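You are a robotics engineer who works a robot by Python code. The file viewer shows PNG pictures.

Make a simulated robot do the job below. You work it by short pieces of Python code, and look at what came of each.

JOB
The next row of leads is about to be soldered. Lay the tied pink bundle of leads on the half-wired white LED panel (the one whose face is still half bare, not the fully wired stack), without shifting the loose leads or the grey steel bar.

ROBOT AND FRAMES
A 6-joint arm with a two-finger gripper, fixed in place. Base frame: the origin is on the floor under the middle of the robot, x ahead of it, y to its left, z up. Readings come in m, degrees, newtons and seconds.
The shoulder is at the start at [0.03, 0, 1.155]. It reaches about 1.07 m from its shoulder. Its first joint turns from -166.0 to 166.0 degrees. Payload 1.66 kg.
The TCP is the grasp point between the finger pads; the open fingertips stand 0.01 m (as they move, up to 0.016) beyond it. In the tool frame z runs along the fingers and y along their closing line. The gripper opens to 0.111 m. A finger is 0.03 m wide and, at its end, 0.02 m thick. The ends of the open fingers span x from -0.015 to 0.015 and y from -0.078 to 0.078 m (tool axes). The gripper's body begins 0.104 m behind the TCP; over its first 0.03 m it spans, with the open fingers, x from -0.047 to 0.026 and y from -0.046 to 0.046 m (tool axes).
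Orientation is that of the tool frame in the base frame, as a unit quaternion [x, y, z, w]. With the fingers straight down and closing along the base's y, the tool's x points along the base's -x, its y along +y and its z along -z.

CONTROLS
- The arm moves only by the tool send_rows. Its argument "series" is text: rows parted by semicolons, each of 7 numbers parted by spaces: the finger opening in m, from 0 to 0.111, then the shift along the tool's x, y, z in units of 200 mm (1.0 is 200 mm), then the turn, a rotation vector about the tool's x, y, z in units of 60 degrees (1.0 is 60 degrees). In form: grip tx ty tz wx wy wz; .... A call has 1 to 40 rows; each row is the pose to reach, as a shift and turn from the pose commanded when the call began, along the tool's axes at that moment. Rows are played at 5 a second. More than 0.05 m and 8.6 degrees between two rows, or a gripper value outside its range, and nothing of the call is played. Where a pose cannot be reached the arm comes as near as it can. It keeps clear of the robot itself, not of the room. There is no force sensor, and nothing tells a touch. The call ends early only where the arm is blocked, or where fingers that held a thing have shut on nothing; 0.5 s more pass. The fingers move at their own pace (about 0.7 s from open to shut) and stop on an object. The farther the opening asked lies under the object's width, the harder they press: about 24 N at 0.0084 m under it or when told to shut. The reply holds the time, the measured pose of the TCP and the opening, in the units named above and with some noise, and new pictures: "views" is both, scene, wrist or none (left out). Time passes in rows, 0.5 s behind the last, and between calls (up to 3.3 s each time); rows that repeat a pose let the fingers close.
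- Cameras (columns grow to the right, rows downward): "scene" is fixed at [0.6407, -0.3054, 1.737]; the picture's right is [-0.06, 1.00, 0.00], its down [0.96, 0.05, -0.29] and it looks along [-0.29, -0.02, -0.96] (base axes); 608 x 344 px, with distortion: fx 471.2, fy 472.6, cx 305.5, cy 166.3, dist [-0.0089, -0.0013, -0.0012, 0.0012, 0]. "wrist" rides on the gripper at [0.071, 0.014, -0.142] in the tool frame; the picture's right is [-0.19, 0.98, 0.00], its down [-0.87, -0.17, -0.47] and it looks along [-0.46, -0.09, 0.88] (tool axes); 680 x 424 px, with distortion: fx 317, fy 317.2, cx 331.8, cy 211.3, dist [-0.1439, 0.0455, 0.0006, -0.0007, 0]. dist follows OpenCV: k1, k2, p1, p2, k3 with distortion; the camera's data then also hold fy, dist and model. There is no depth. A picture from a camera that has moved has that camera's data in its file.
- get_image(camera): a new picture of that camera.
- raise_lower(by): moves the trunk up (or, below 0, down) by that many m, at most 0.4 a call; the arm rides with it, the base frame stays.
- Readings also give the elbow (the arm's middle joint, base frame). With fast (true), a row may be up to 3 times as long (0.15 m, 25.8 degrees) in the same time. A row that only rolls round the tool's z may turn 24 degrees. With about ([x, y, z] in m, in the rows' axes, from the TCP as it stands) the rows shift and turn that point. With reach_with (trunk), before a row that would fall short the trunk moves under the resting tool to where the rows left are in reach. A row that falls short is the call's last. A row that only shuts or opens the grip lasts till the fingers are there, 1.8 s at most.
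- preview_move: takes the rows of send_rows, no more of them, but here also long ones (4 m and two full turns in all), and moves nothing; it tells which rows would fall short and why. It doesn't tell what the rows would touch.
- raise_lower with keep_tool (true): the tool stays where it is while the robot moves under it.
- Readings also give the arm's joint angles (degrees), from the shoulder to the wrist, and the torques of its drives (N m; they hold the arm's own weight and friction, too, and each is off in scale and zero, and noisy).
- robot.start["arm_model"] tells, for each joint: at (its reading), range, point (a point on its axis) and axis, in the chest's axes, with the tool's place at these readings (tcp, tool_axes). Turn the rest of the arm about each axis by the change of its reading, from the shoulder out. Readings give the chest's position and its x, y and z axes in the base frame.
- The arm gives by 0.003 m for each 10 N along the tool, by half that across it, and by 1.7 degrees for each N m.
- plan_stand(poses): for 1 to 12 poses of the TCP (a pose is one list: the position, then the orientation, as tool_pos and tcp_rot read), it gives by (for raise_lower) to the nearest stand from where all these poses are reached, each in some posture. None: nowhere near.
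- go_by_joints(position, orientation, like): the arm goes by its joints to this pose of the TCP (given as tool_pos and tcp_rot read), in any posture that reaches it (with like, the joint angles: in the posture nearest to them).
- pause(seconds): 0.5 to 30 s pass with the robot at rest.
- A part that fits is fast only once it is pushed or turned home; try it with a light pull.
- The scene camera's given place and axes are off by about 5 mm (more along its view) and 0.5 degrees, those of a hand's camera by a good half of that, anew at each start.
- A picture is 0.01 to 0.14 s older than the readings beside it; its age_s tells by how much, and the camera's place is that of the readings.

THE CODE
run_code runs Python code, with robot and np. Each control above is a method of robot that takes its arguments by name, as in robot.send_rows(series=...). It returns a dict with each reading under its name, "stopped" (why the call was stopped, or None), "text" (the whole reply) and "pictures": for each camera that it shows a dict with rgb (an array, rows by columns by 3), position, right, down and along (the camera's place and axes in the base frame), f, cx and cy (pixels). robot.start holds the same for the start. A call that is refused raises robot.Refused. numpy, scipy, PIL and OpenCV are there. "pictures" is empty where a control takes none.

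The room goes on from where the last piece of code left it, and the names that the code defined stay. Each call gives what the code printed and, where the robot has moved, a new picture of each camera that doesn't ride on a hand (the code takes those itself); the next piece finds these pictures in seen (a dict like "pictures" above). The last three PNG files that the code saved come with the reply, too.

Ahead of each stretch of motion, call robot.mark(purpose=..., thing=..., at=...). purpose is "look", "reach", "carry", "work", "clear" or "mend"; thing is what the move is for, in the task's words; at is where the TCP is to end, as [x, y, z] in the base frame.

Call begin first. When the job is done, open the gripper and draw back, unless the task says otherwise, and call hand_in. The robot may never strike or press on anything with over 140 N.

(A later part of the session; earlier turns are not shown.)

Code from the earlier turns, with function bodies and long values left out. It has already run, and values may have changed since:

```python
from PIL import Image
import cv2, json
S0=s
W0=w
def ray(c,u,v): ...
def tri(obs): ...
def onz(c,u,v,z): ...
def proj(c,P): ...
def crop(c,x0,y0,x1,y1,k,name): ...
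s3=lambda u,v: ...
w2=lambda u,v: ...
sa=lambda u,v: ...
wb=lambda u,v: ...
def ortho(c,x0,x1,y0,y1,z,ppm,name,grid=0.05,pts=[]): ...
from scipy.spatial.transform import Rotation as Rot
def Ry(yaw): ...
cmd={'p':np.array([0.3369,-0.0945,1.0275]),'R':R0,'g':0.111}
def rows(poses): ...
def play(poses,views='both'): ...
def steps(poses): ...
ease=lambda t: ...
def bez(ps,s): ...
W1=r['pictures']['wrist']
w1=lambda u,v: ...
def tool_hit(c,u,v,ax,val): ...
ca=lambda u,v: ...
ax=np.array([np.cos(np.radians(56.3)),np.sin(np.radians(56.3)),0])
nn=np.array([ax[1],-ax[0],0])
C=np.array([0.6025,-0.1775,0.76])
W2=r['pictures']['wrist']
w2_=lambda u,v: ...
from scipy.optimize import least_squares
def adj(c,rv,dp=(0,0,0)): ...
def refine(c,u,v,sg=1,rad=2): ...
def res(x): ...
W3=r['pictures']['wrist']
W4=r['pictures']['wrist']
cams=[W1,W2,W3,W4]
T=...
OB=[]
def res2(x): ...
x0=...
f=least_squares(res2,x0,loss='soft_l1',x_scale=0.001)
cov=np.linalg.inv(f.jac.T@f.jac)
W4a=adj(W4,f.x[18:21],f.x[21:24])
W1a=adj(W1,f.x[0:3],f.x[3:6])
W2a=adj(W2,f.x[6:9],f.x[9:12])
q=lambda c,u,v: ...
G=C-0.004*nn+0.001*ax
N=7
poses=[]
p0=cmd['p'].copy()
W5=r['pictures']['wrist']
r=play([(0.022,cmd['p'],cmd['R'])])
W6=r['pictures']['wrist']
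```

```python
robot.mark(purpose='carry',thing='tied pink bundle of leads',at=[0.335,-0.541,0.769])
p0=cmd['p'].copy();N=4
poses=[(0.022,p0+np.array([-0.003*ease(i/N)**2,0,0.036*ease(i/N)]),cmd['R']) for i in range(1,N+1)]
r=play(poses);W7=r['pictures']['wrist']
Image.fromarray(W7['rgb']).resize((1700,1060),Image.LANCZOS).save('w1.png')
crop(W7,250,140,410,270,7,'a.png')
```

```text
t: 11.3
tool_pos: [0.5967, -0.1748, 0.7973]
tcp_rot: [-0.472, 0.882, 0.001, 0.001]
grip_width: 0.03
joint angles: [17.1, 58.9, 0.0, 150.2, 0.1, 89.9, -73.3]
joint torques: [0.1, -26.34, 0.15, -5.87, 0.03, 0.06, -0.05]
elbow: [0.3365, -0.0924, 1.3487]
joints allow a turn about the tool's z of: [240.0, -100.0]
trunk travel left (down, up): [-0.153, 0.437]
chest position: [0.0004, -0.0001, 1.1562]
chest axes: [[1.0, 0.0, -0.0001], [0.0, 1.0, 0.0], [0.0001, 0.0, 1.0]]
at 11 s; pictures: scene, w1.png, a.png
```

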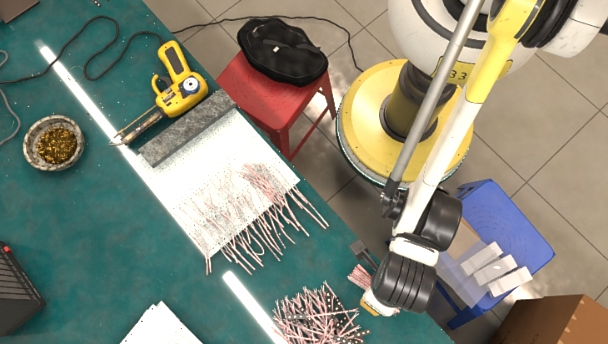

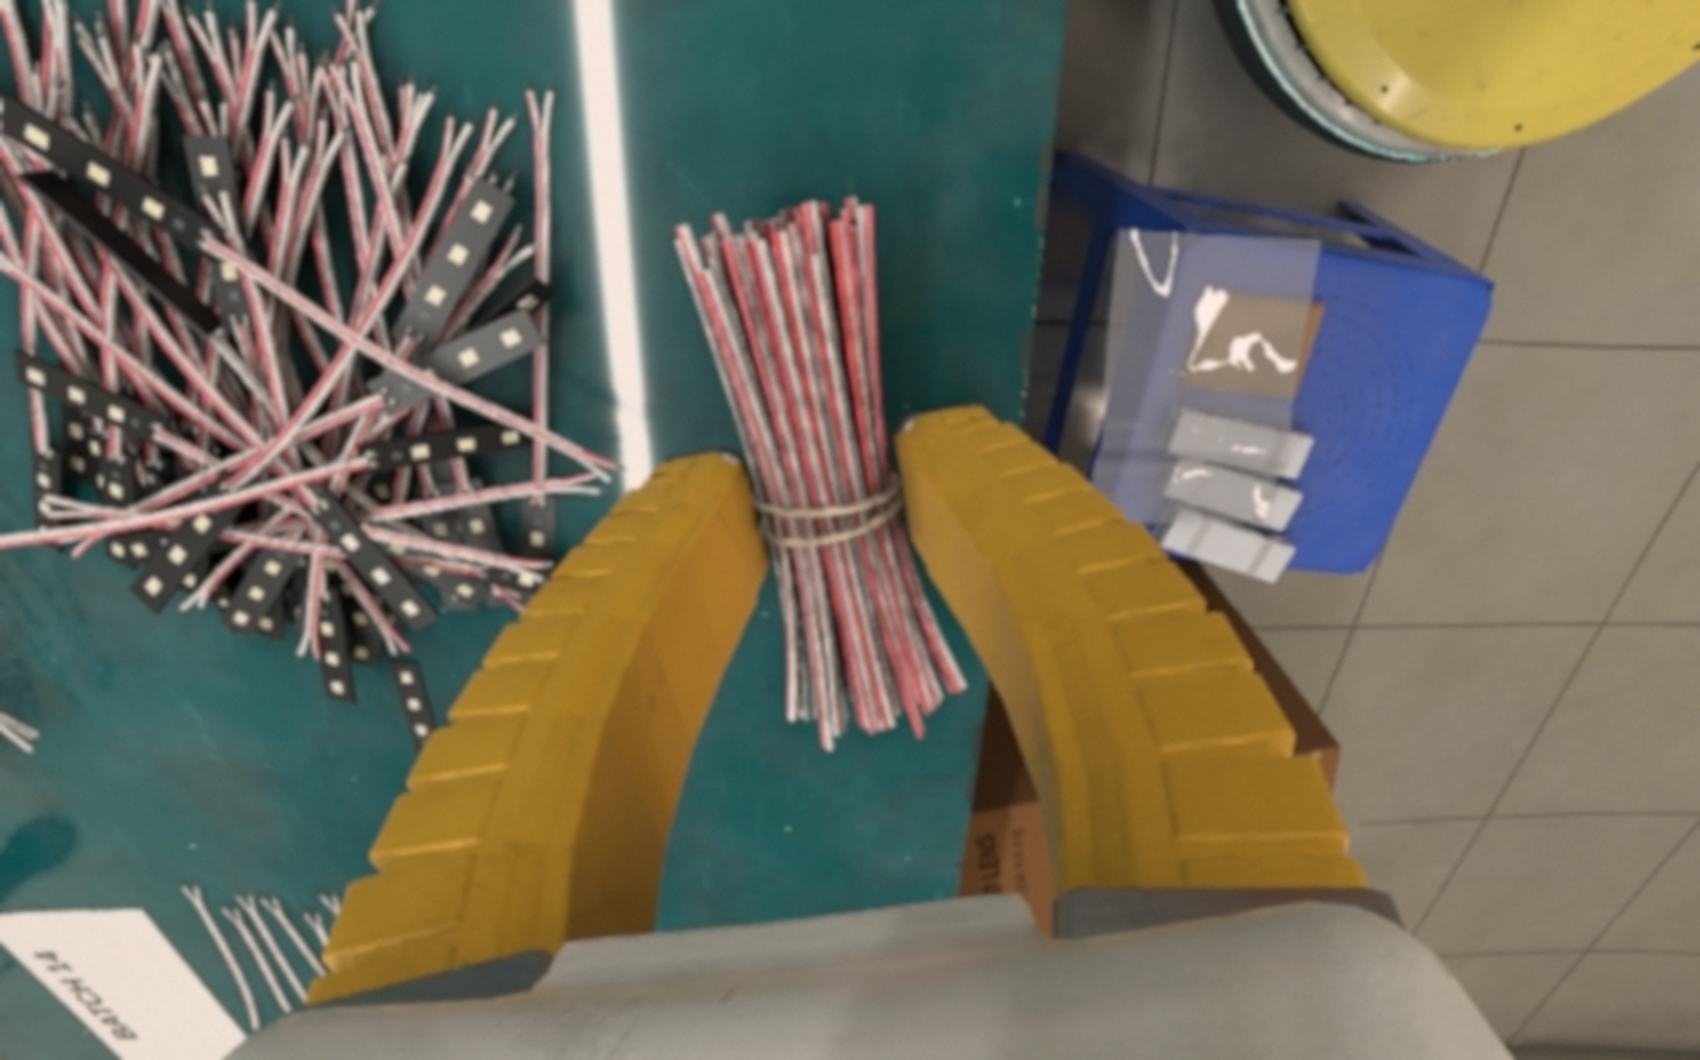

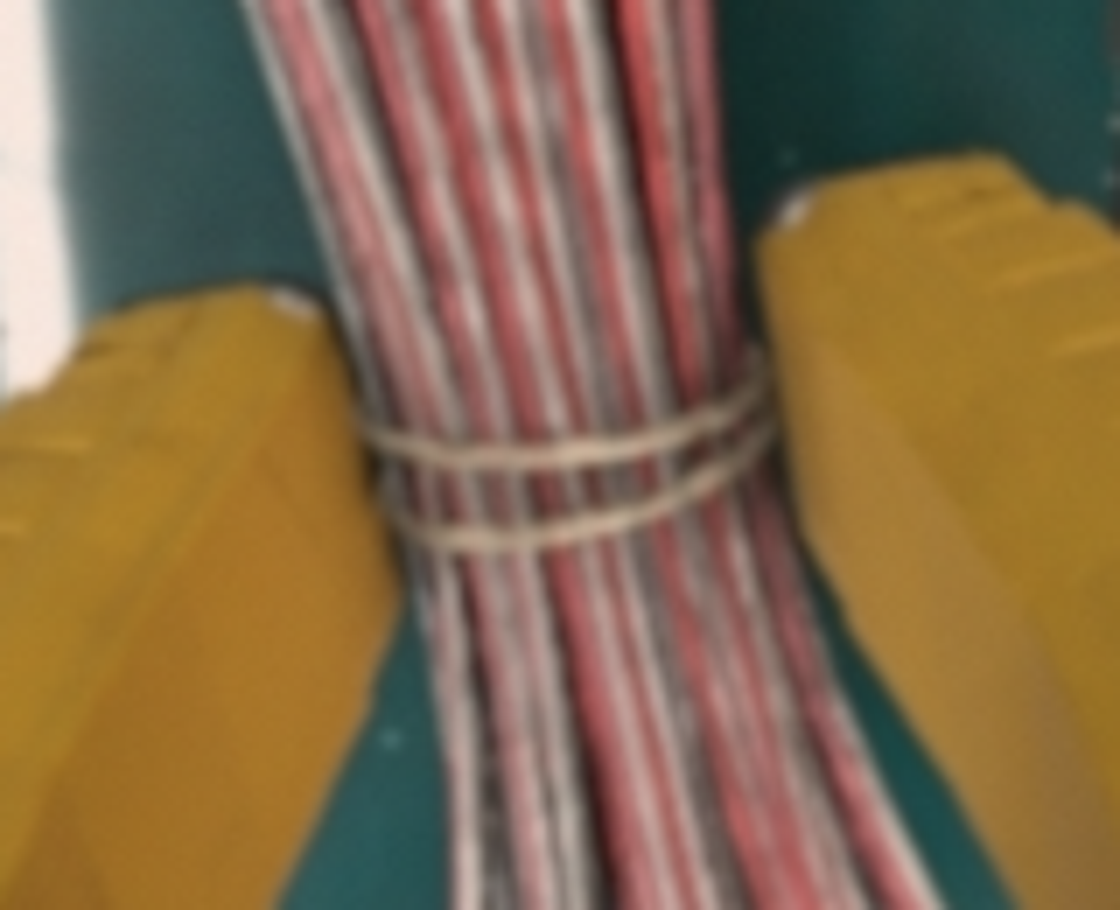

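```python
H2=np.array([0.335,-0.541,0.815]);p0=cmd['p'].copy()
v=np.array([.15,.45,.8]+[1]*10+[.8,.45,.15]);S=np.cumsum(v)/v.sum()
poses=[(0.022,bez([p0,[0.565,-0.235,0.86],[0.375,-0.505,0.86],H2],s),Ry(56.3+(-47.5-56.3)*s)) for s in S]
print(steps(poses));pv=robot.preview_move(series=rows(poses));print(pv['text'])
if 'every row' in pv['text']:
    r=play(poses);W8=r['pictures']['wrist'];S8=r['pictures']['scene']
    Image.fromarray(W8['rgb']).resize((1700,1060),Image.LANCZOS).save('w1.png')
    ortho(W8,0.2,0.5,-0.7,-0.36,0.753,3200,'o1.png',grid=0.02)
```

```text
(array([0.0033, 0.0107, 0.0221, 0.033 , 0.0381, 0.042 , 0.0445, 0.0457,
       0.0453, 0.0436, 0.0403, 0.0357, 0.0297, 0.0188, 0.0086, 0.0025]), array([1.2164, 3.6492, 6.4875, 8.1094, 8.1094, 8.1094, 8.1094, 8.1094,
       8.1094, 8.1094, 8.1094, 8.1094, 8.1094, 6.4875, 3.6492, 1.2164]))
every row is in reach
t: 16.3
tool_pos: [0.3337, -0.5399, 0.8142]
tcp_rot: [0.404, 0.915, -0.001, 0.001]
grip_width: 0.03
joint angles: [60.6, 59.2, 0.0, 145.1, 0.0, 89.8, -13.0]
joint torques: [-0.42, -27.1, 0.28, -6.59, -0.02, -0.04, -0.06]
elbow: [0.189, -0.2806, 1.3486]
joints allow a turn about the tool's z of: [180.0, -160.0]
trunk travel left (down, up): [-0.153, 0.437]
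chest position: [0.0002, -0.0001, 1.1562]
chest axes: [[1.0, 0.0, 0.0001], [0.0, 1.0, 0.0], [-0.0001, 0.0, 1.0]]
at 16 s; pictures: scene, w1.png, o1.png
```

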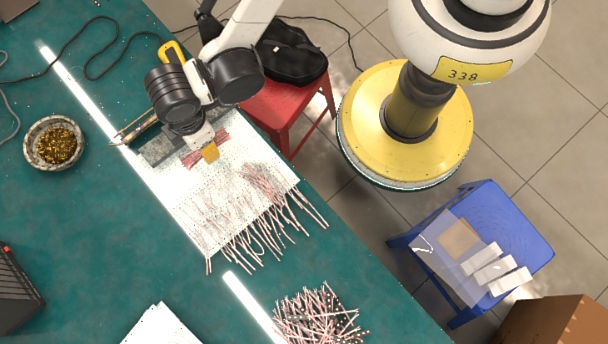

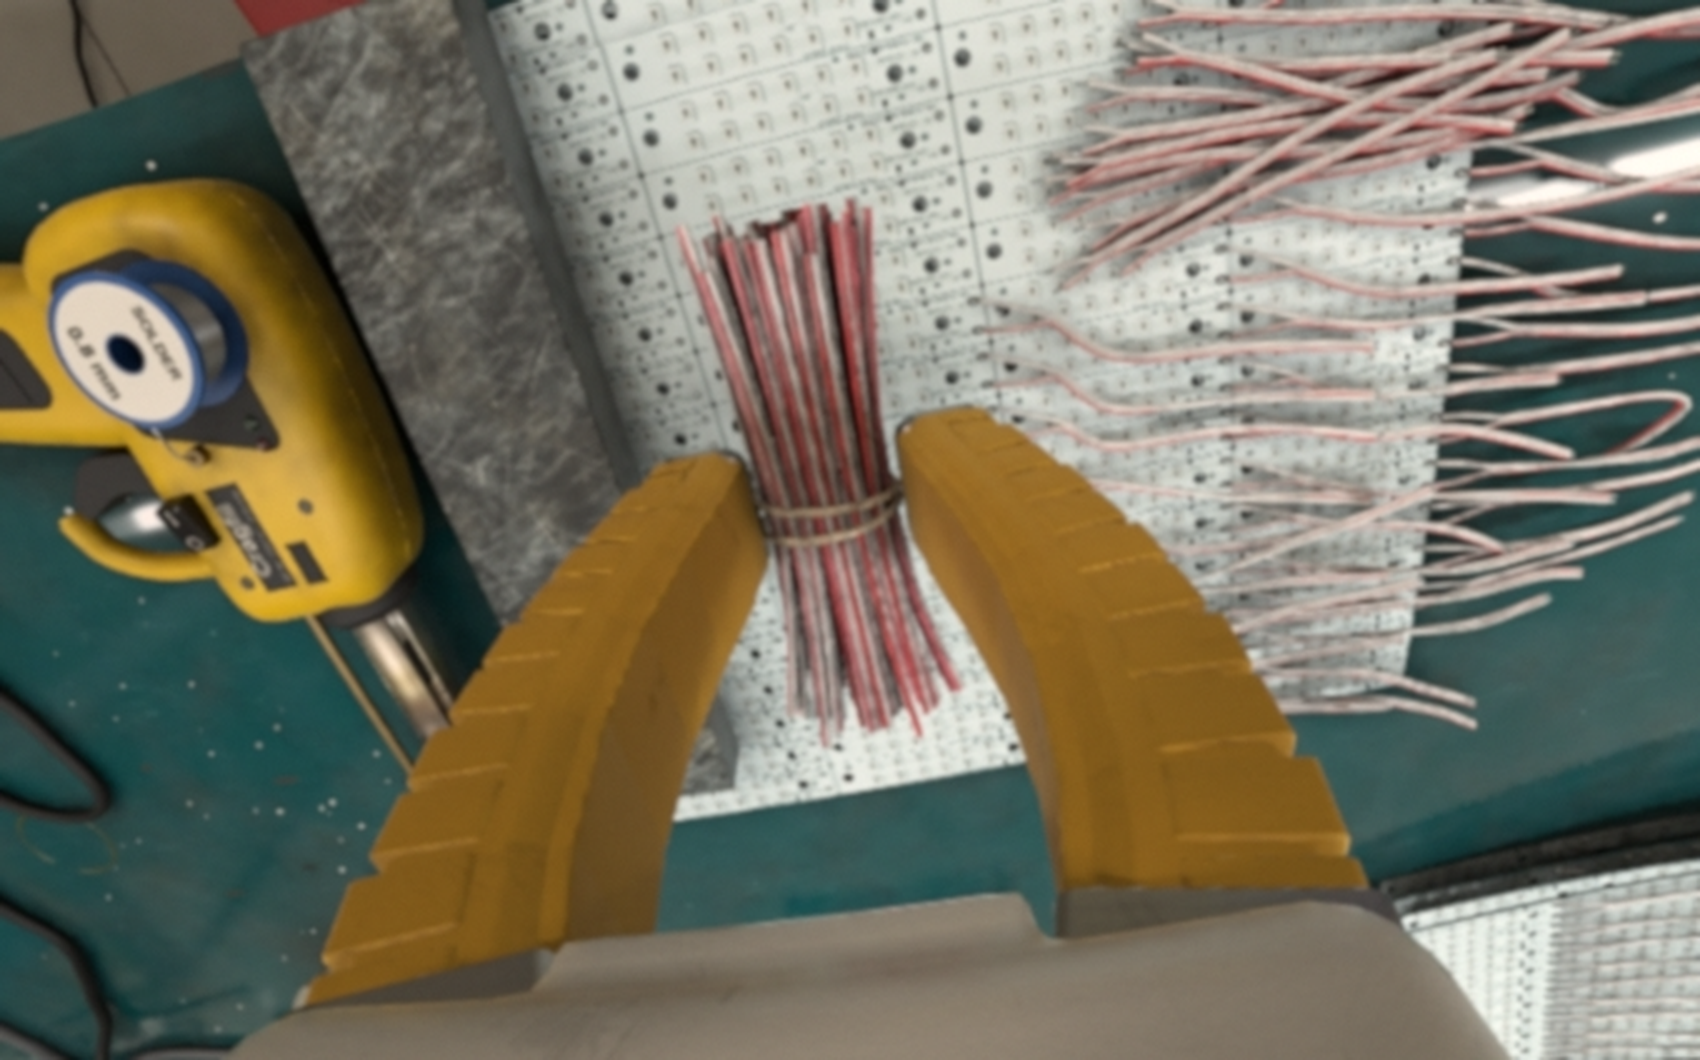

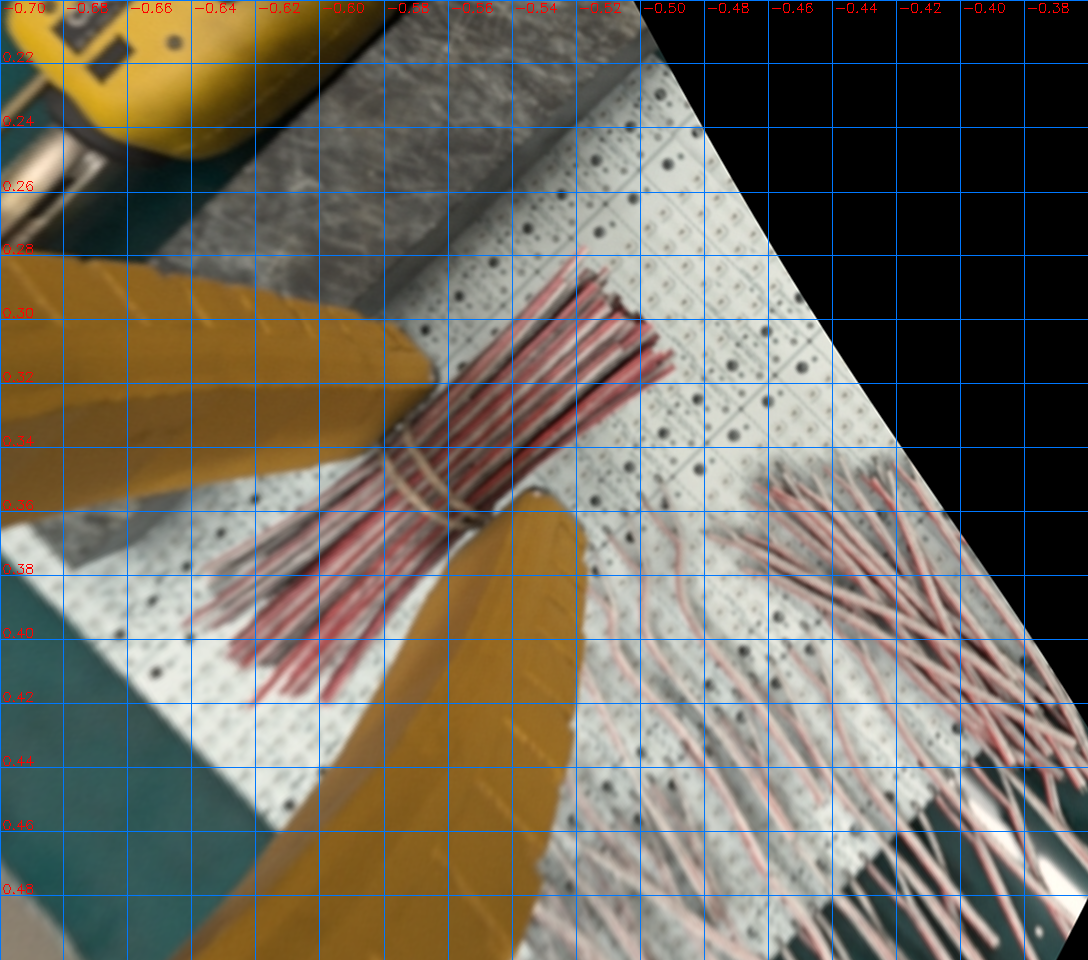

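```python
sc=lambda u,v:(S0,120+(u+.5)/5-.5,70+(v+.5)/5-.5)
def rf(t,sg=1,rad=1):return (t[0],*refine(*t,sg,rad))
print('table speck',tri([rf(sc(798,820)),rf(q(W8,1660,217))]))
print('bar/panel corner',tri([sc(578,188),q(W8,487,12),w2(42,173)]))
print('bar far bottom',tri([sc(168,489),q(W8,735,785)]))
def orth(c,z,x0=0.2,x1=0.5,y0=-0.7,y1=-0.36,ppm=1000):
    X,Y=np.meshgrid(np.arange(x0,x1,1/ppm),np.arange(y0,y1,1/ppm),indexing='ij')
    uv=proj(c,np.stack([X.ravel(),Y.ravel(),np.full(X.size,z)],1)).reshape(X.shape+(2,)).astype(np.float32)
    return cv2.remap(c['rgb'].astype(np.float32).mean(2),uv[...,0],uv[...,1],cv2.INTER_LINEAR)
hp=lambda a,s:cv2.GaussianBlur(a,(0,0),s)-cv2.GaussianBlur(a,(0,0),5)
for z in np.arange(0.746,0.768,0.002):
    A=hp(orth(W8,z),1.5);B=hp(orth(W0,z),0.7);out=[]
    for (i0,i1,j0,j1) in [(100,150,205,245),(40,75,165,205)]:
        m=cv2.matchTemplate(B[i0-7:i1+7,j0-7:j1+7],A[i0:i1,j0:j1],cv2.TM_CCOEFF_NORMED);i,j=np.unravel_index(m.argmax(),m.shape);out.append((int(i-7),int(j-7),round(float(m.max()),2)))
    print(round(z,3),out)
ortho(W0,0.2,0.5,-0.7,-0.36,0.757,3200,'o2.png',grid=0.02)
ortho(W8,0.2,0.5,-0.7,-0.36,0.757,3200,'o1.png',grid=0.02)
```

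```text
table speck (array([ 0.4952, -0.3724,  0.7483]), [0.0007, 0.0007])
bar/panel corner (array([ 0.2174, -0.4919,  0.7599]), [0.0043, 0.004, 0.0004])
bar far bottom (array([ 0.3691, -0.6479,  0.778 ]), [0.0031, 0.0031])
0.746 [(0, -7, 0.53), (2, -7, 0.66)]
0.748 [(1, -7, 0.83), (2, -7, 0.83)]
0.75 [(1, -5, 0.82), (1, -5, 0.83)]
0.752 [(1, -4, 0.81), (1, -4, 0.82)]
0.754 [(1, -2, 0.81), (1, -2, 0.8)]
0.756 [(1, 0, 0.81), (0, 0, 0.81)]
0.758 [(1, 2, 0.81), (0, 2, 0.78)]
0.76 [(1, 4, 0.81), (0, 3, 0.75)]
0.762 [(1, 6, 0.8), (-1, 5, 0.76)]
0.764 [(1, 7, 0.71), (-1, 7, 0.72)]
0.766 [(2, 7, 0.34), (-1, 7, 0.63)]
0.768 [(0, -7, 0.27), (7, 0, 0.64)]
at 16 s; pictures: o2.png, o1.png
```

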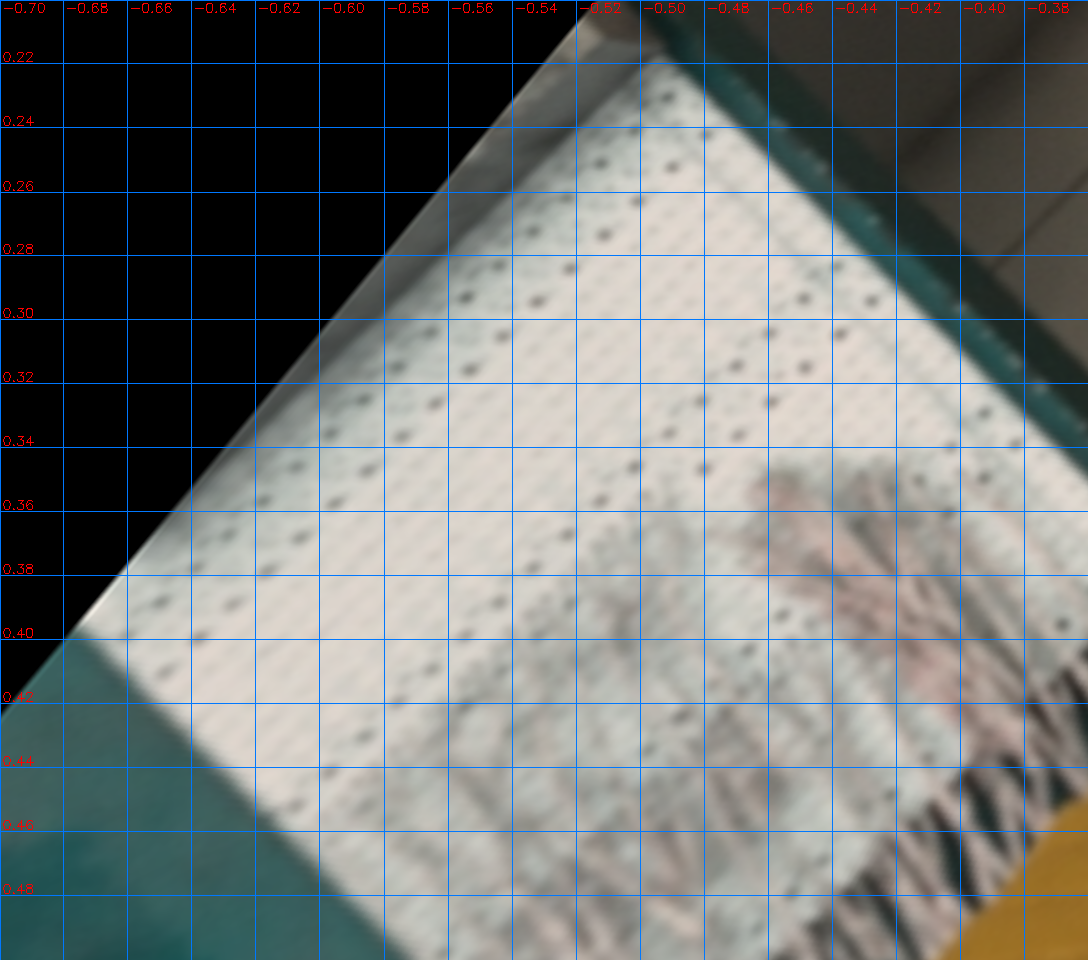

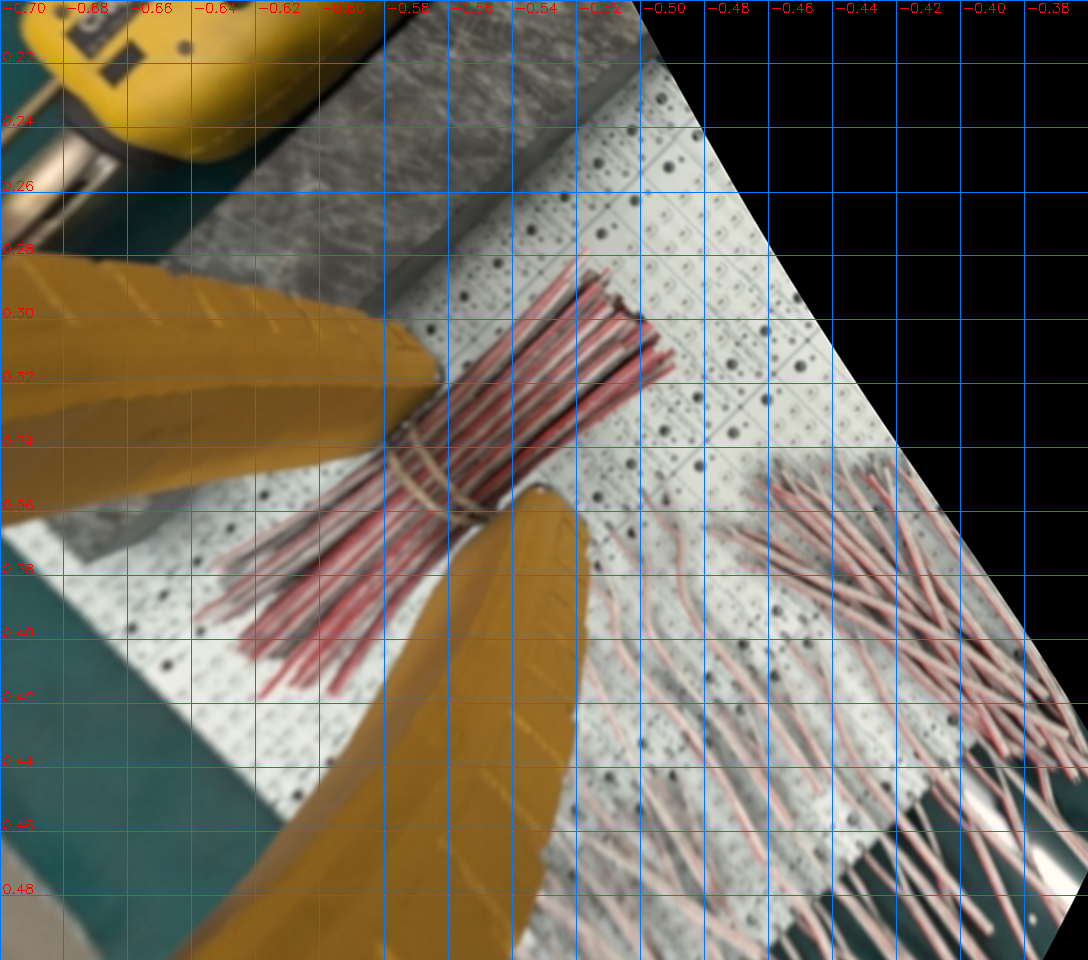

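```python
P=np.array([0.3325,-0.5425,0.7690]);p0=cmd['p'].copy();N=5
robot.mark(purpose='carry',thing='tied pink bundle of leads',at=[float(v) for v in P])
poses=[(0.022,bez([p0,[P[0],P[1],0.792],P],ease(i/N)),Ry(-47.5)) for i in range(1,N+1)]
r=play(poses);W9=r['pictures']['wrist']
Image.fromarray(W9['rgb']).resize((1700,1060),Image.LANCZOS).save('w1.png')
```

```text
t: 17.5
tool_pos: [0.3315, -0.5426, 0.7707]
tcp_rot: [0.402, 0.915, -0.001, 0.002]
grip_width: 0.0308
joint angles: [60.9, 64.8, 0.0, 148.6, 0.0, 89.7, -13.4]
joint torques: [-0.25, -27.04, 0.17, -5.18, 0.04, 0.28, -0.04]
elbow: [0.1957, -0.2962, 1.3148]
joints allow a turn about the tool's z of: [180.0, -150.0]
trunk travel left (down, up): [-0.153, 0.437]
chest position: [0.0001, 0.0001, 1.1563]
chest axes: [[1.0, 0.0, 0.0002], [0.0, 1.0, -0.0002], [-0.0002, 0.0002, 1.0]]
at 18 s; pictures: scene, w1.png
```

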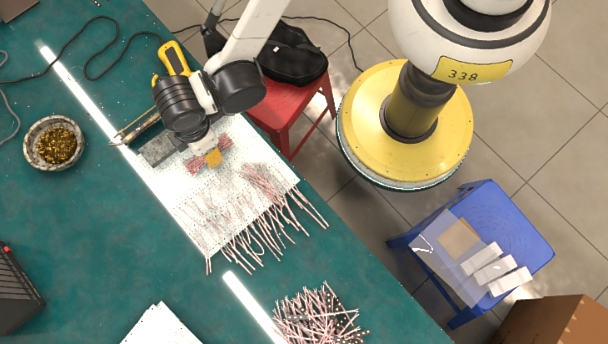

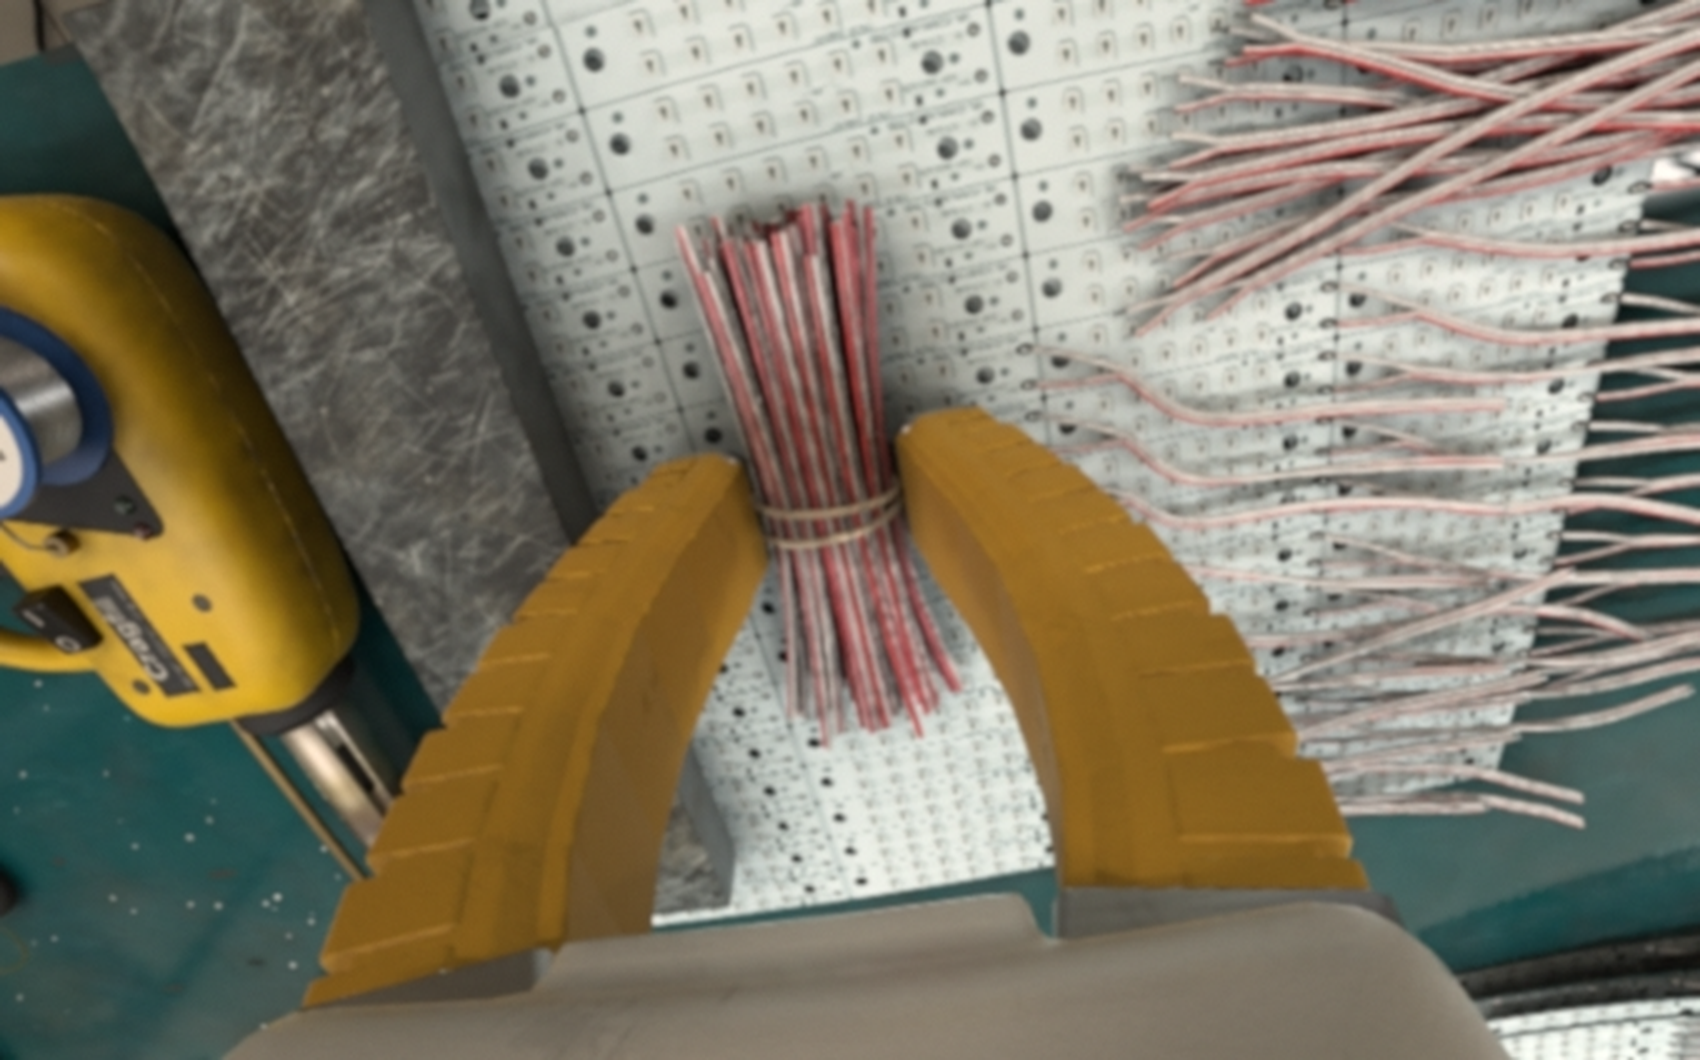

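```python
p0=cmd['p'].copy()+[0,0,0.0025];E=p0+[0,0,0.15];R=cmd['R']
robot.mark(purpose='clear',thing='tied pink bundle of leads',at=[float(v) for v in E])
poses=[(0.022,p0,R),(0.042,p0,R)];N=7
for i in range(1,N+1):
    s=ease(i/N);poses.append((0.042 if s<0.5 else 0.042+(0.111-0.042)*min(1,(s-0.4)/0.5),p0+(E-p0)*s,R))
r=play(poses);W10=r['pictures']['wrist'];S10=r['pictures']['scene']
Image.fromarray(W10['rgb']).resize((1700,1060),Image.LANCZOS).save('w1.png')
both=np.hstack([S0['rgb'][30:344,100:420],S10['rgb'][30:344,100:420]])
Image.fromarray(both).resize((1920,942),Image.LANCZOS).save('cmp.png')
ortho(W10,0.2,0.5,-0.7,-0.36,0.757,3200,'o1.png',grid=0.02)
```

```text
t: 20.2
tool_pos: [0.3315, -0.5407, 0.9209]
tcp_rot: [0.403, 0.915, 0.0, 0.0]
grip_width: 0.1107
joint angles: [60.9, 46.6, 0.0, 134.2, 0.0, 90.0, -13.4]
joint torques: [0.14, -26.04, 0.22, -7.5, -0.05, -0.1, -0.04]
elbow: [0.1617, -0.2419, 1.4124]
joints allow a turn about the tool's z of: [180.0, -150.0]
trunk travel left (down, up): [-0.153, 0.437]
chest position: [0.0004, -0.0001, 1.1562]
chest axes: [[1.0, 0.0, 0.0], [0.0, 1.0, 0.0], [0.0, 0.0, 1.0]]
at 20 s; pictures: scene, w1.png, cmp.png, o1.png
```

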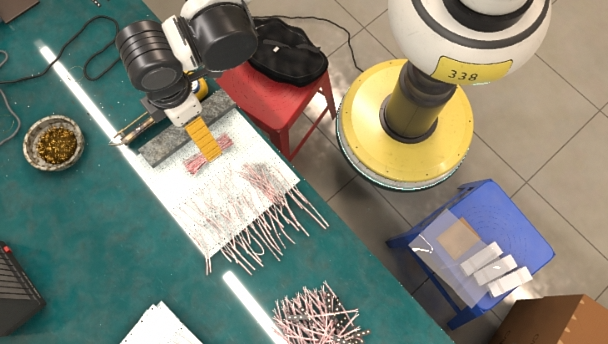

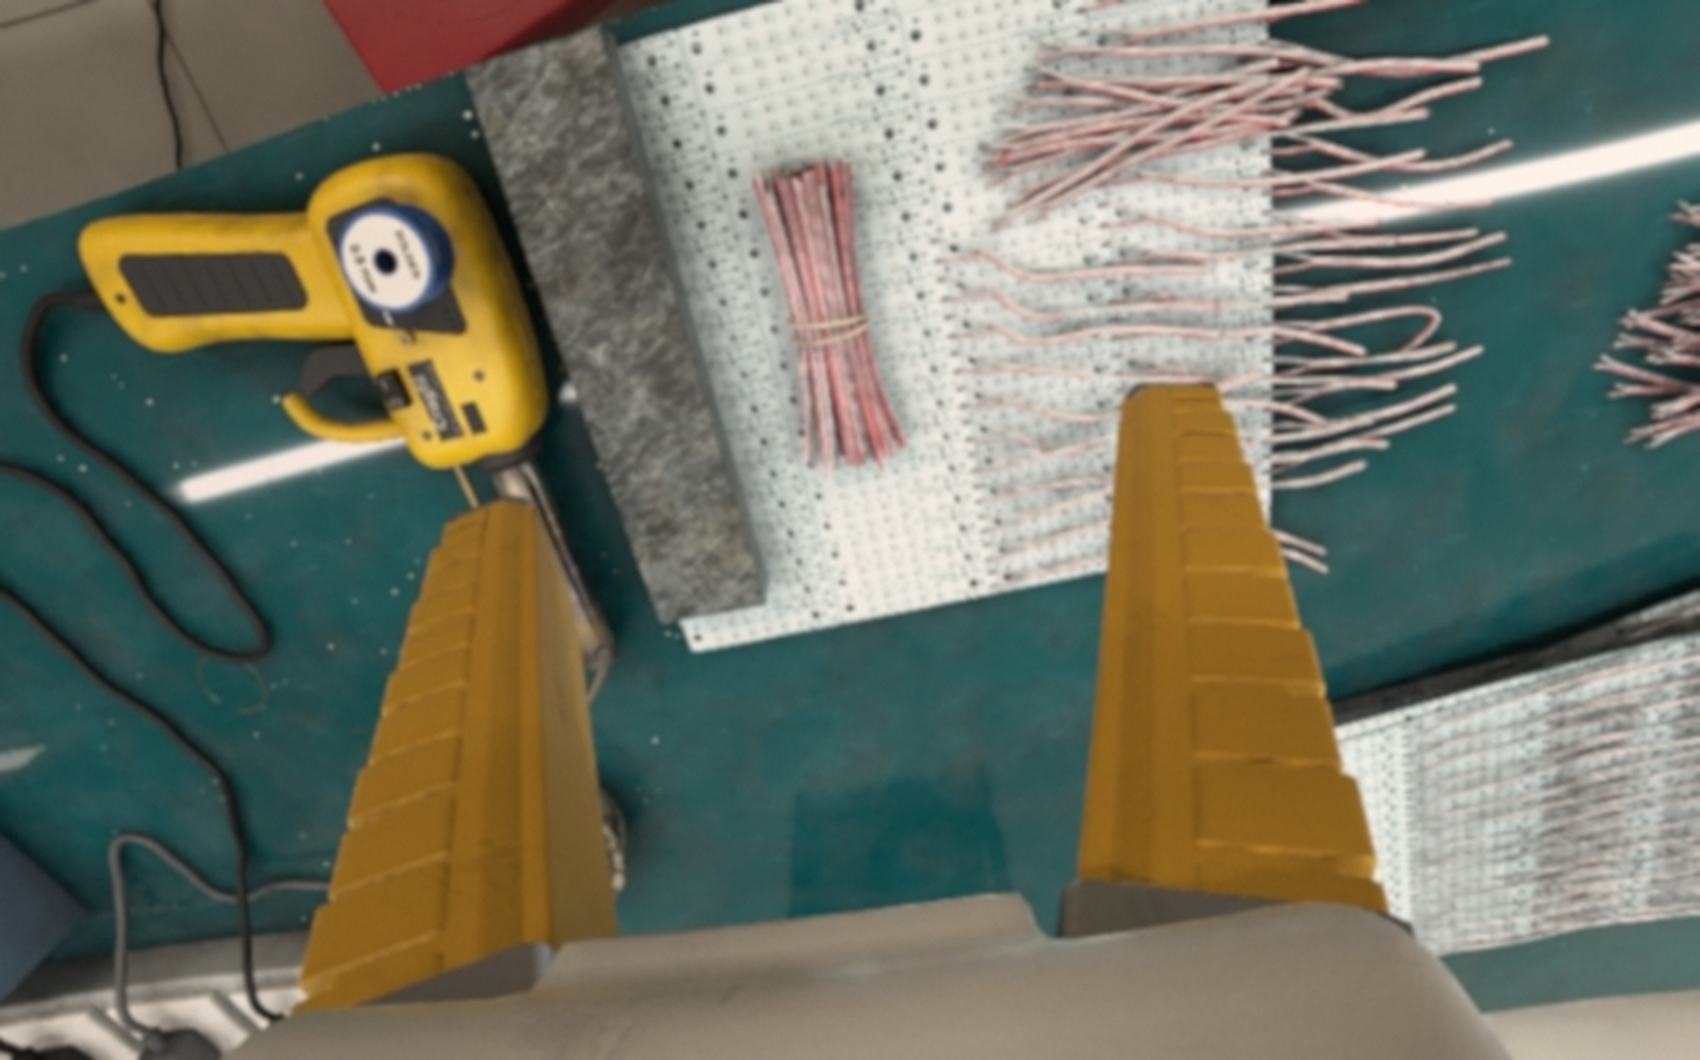

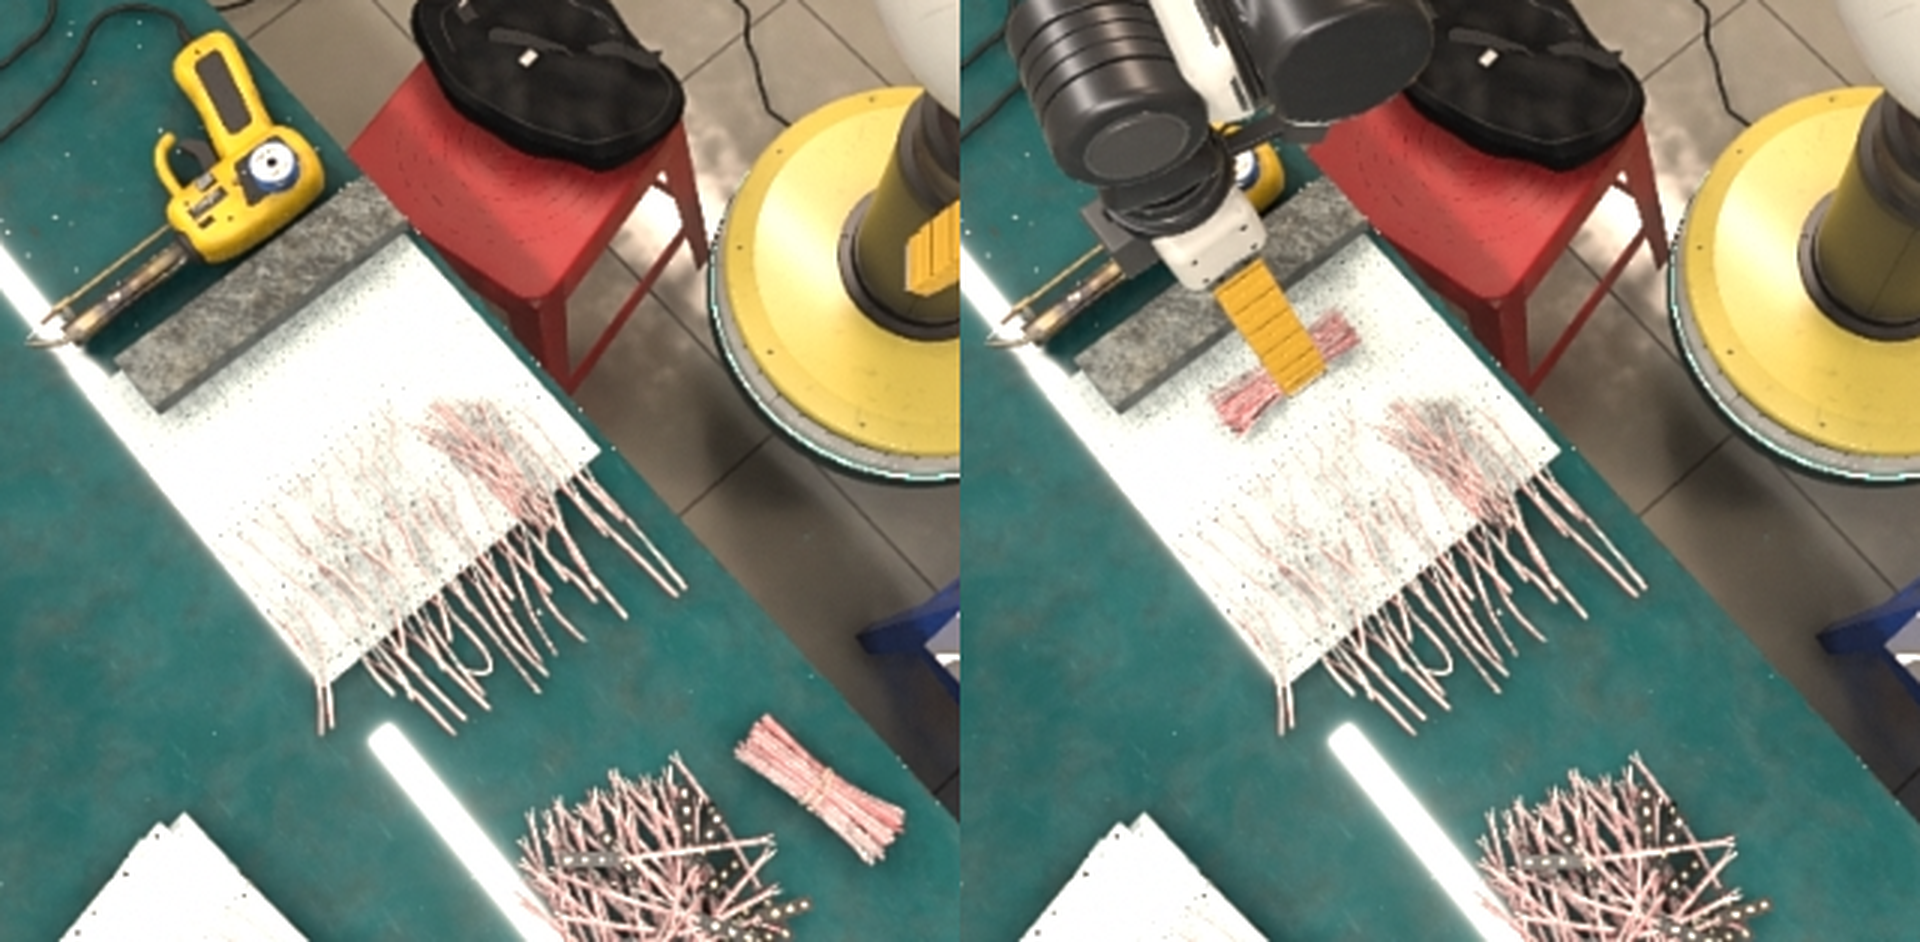

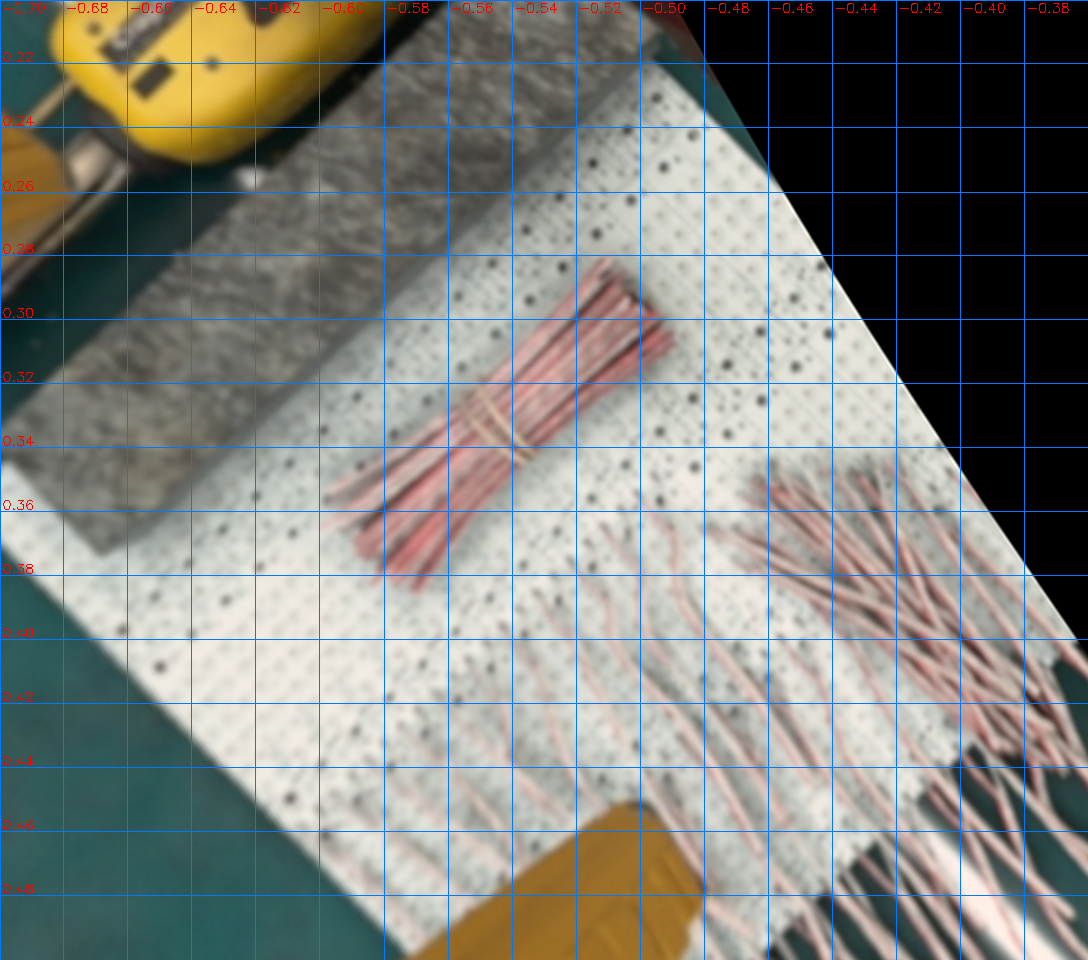

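Request:
hand_in()

```text
Handed in.
```

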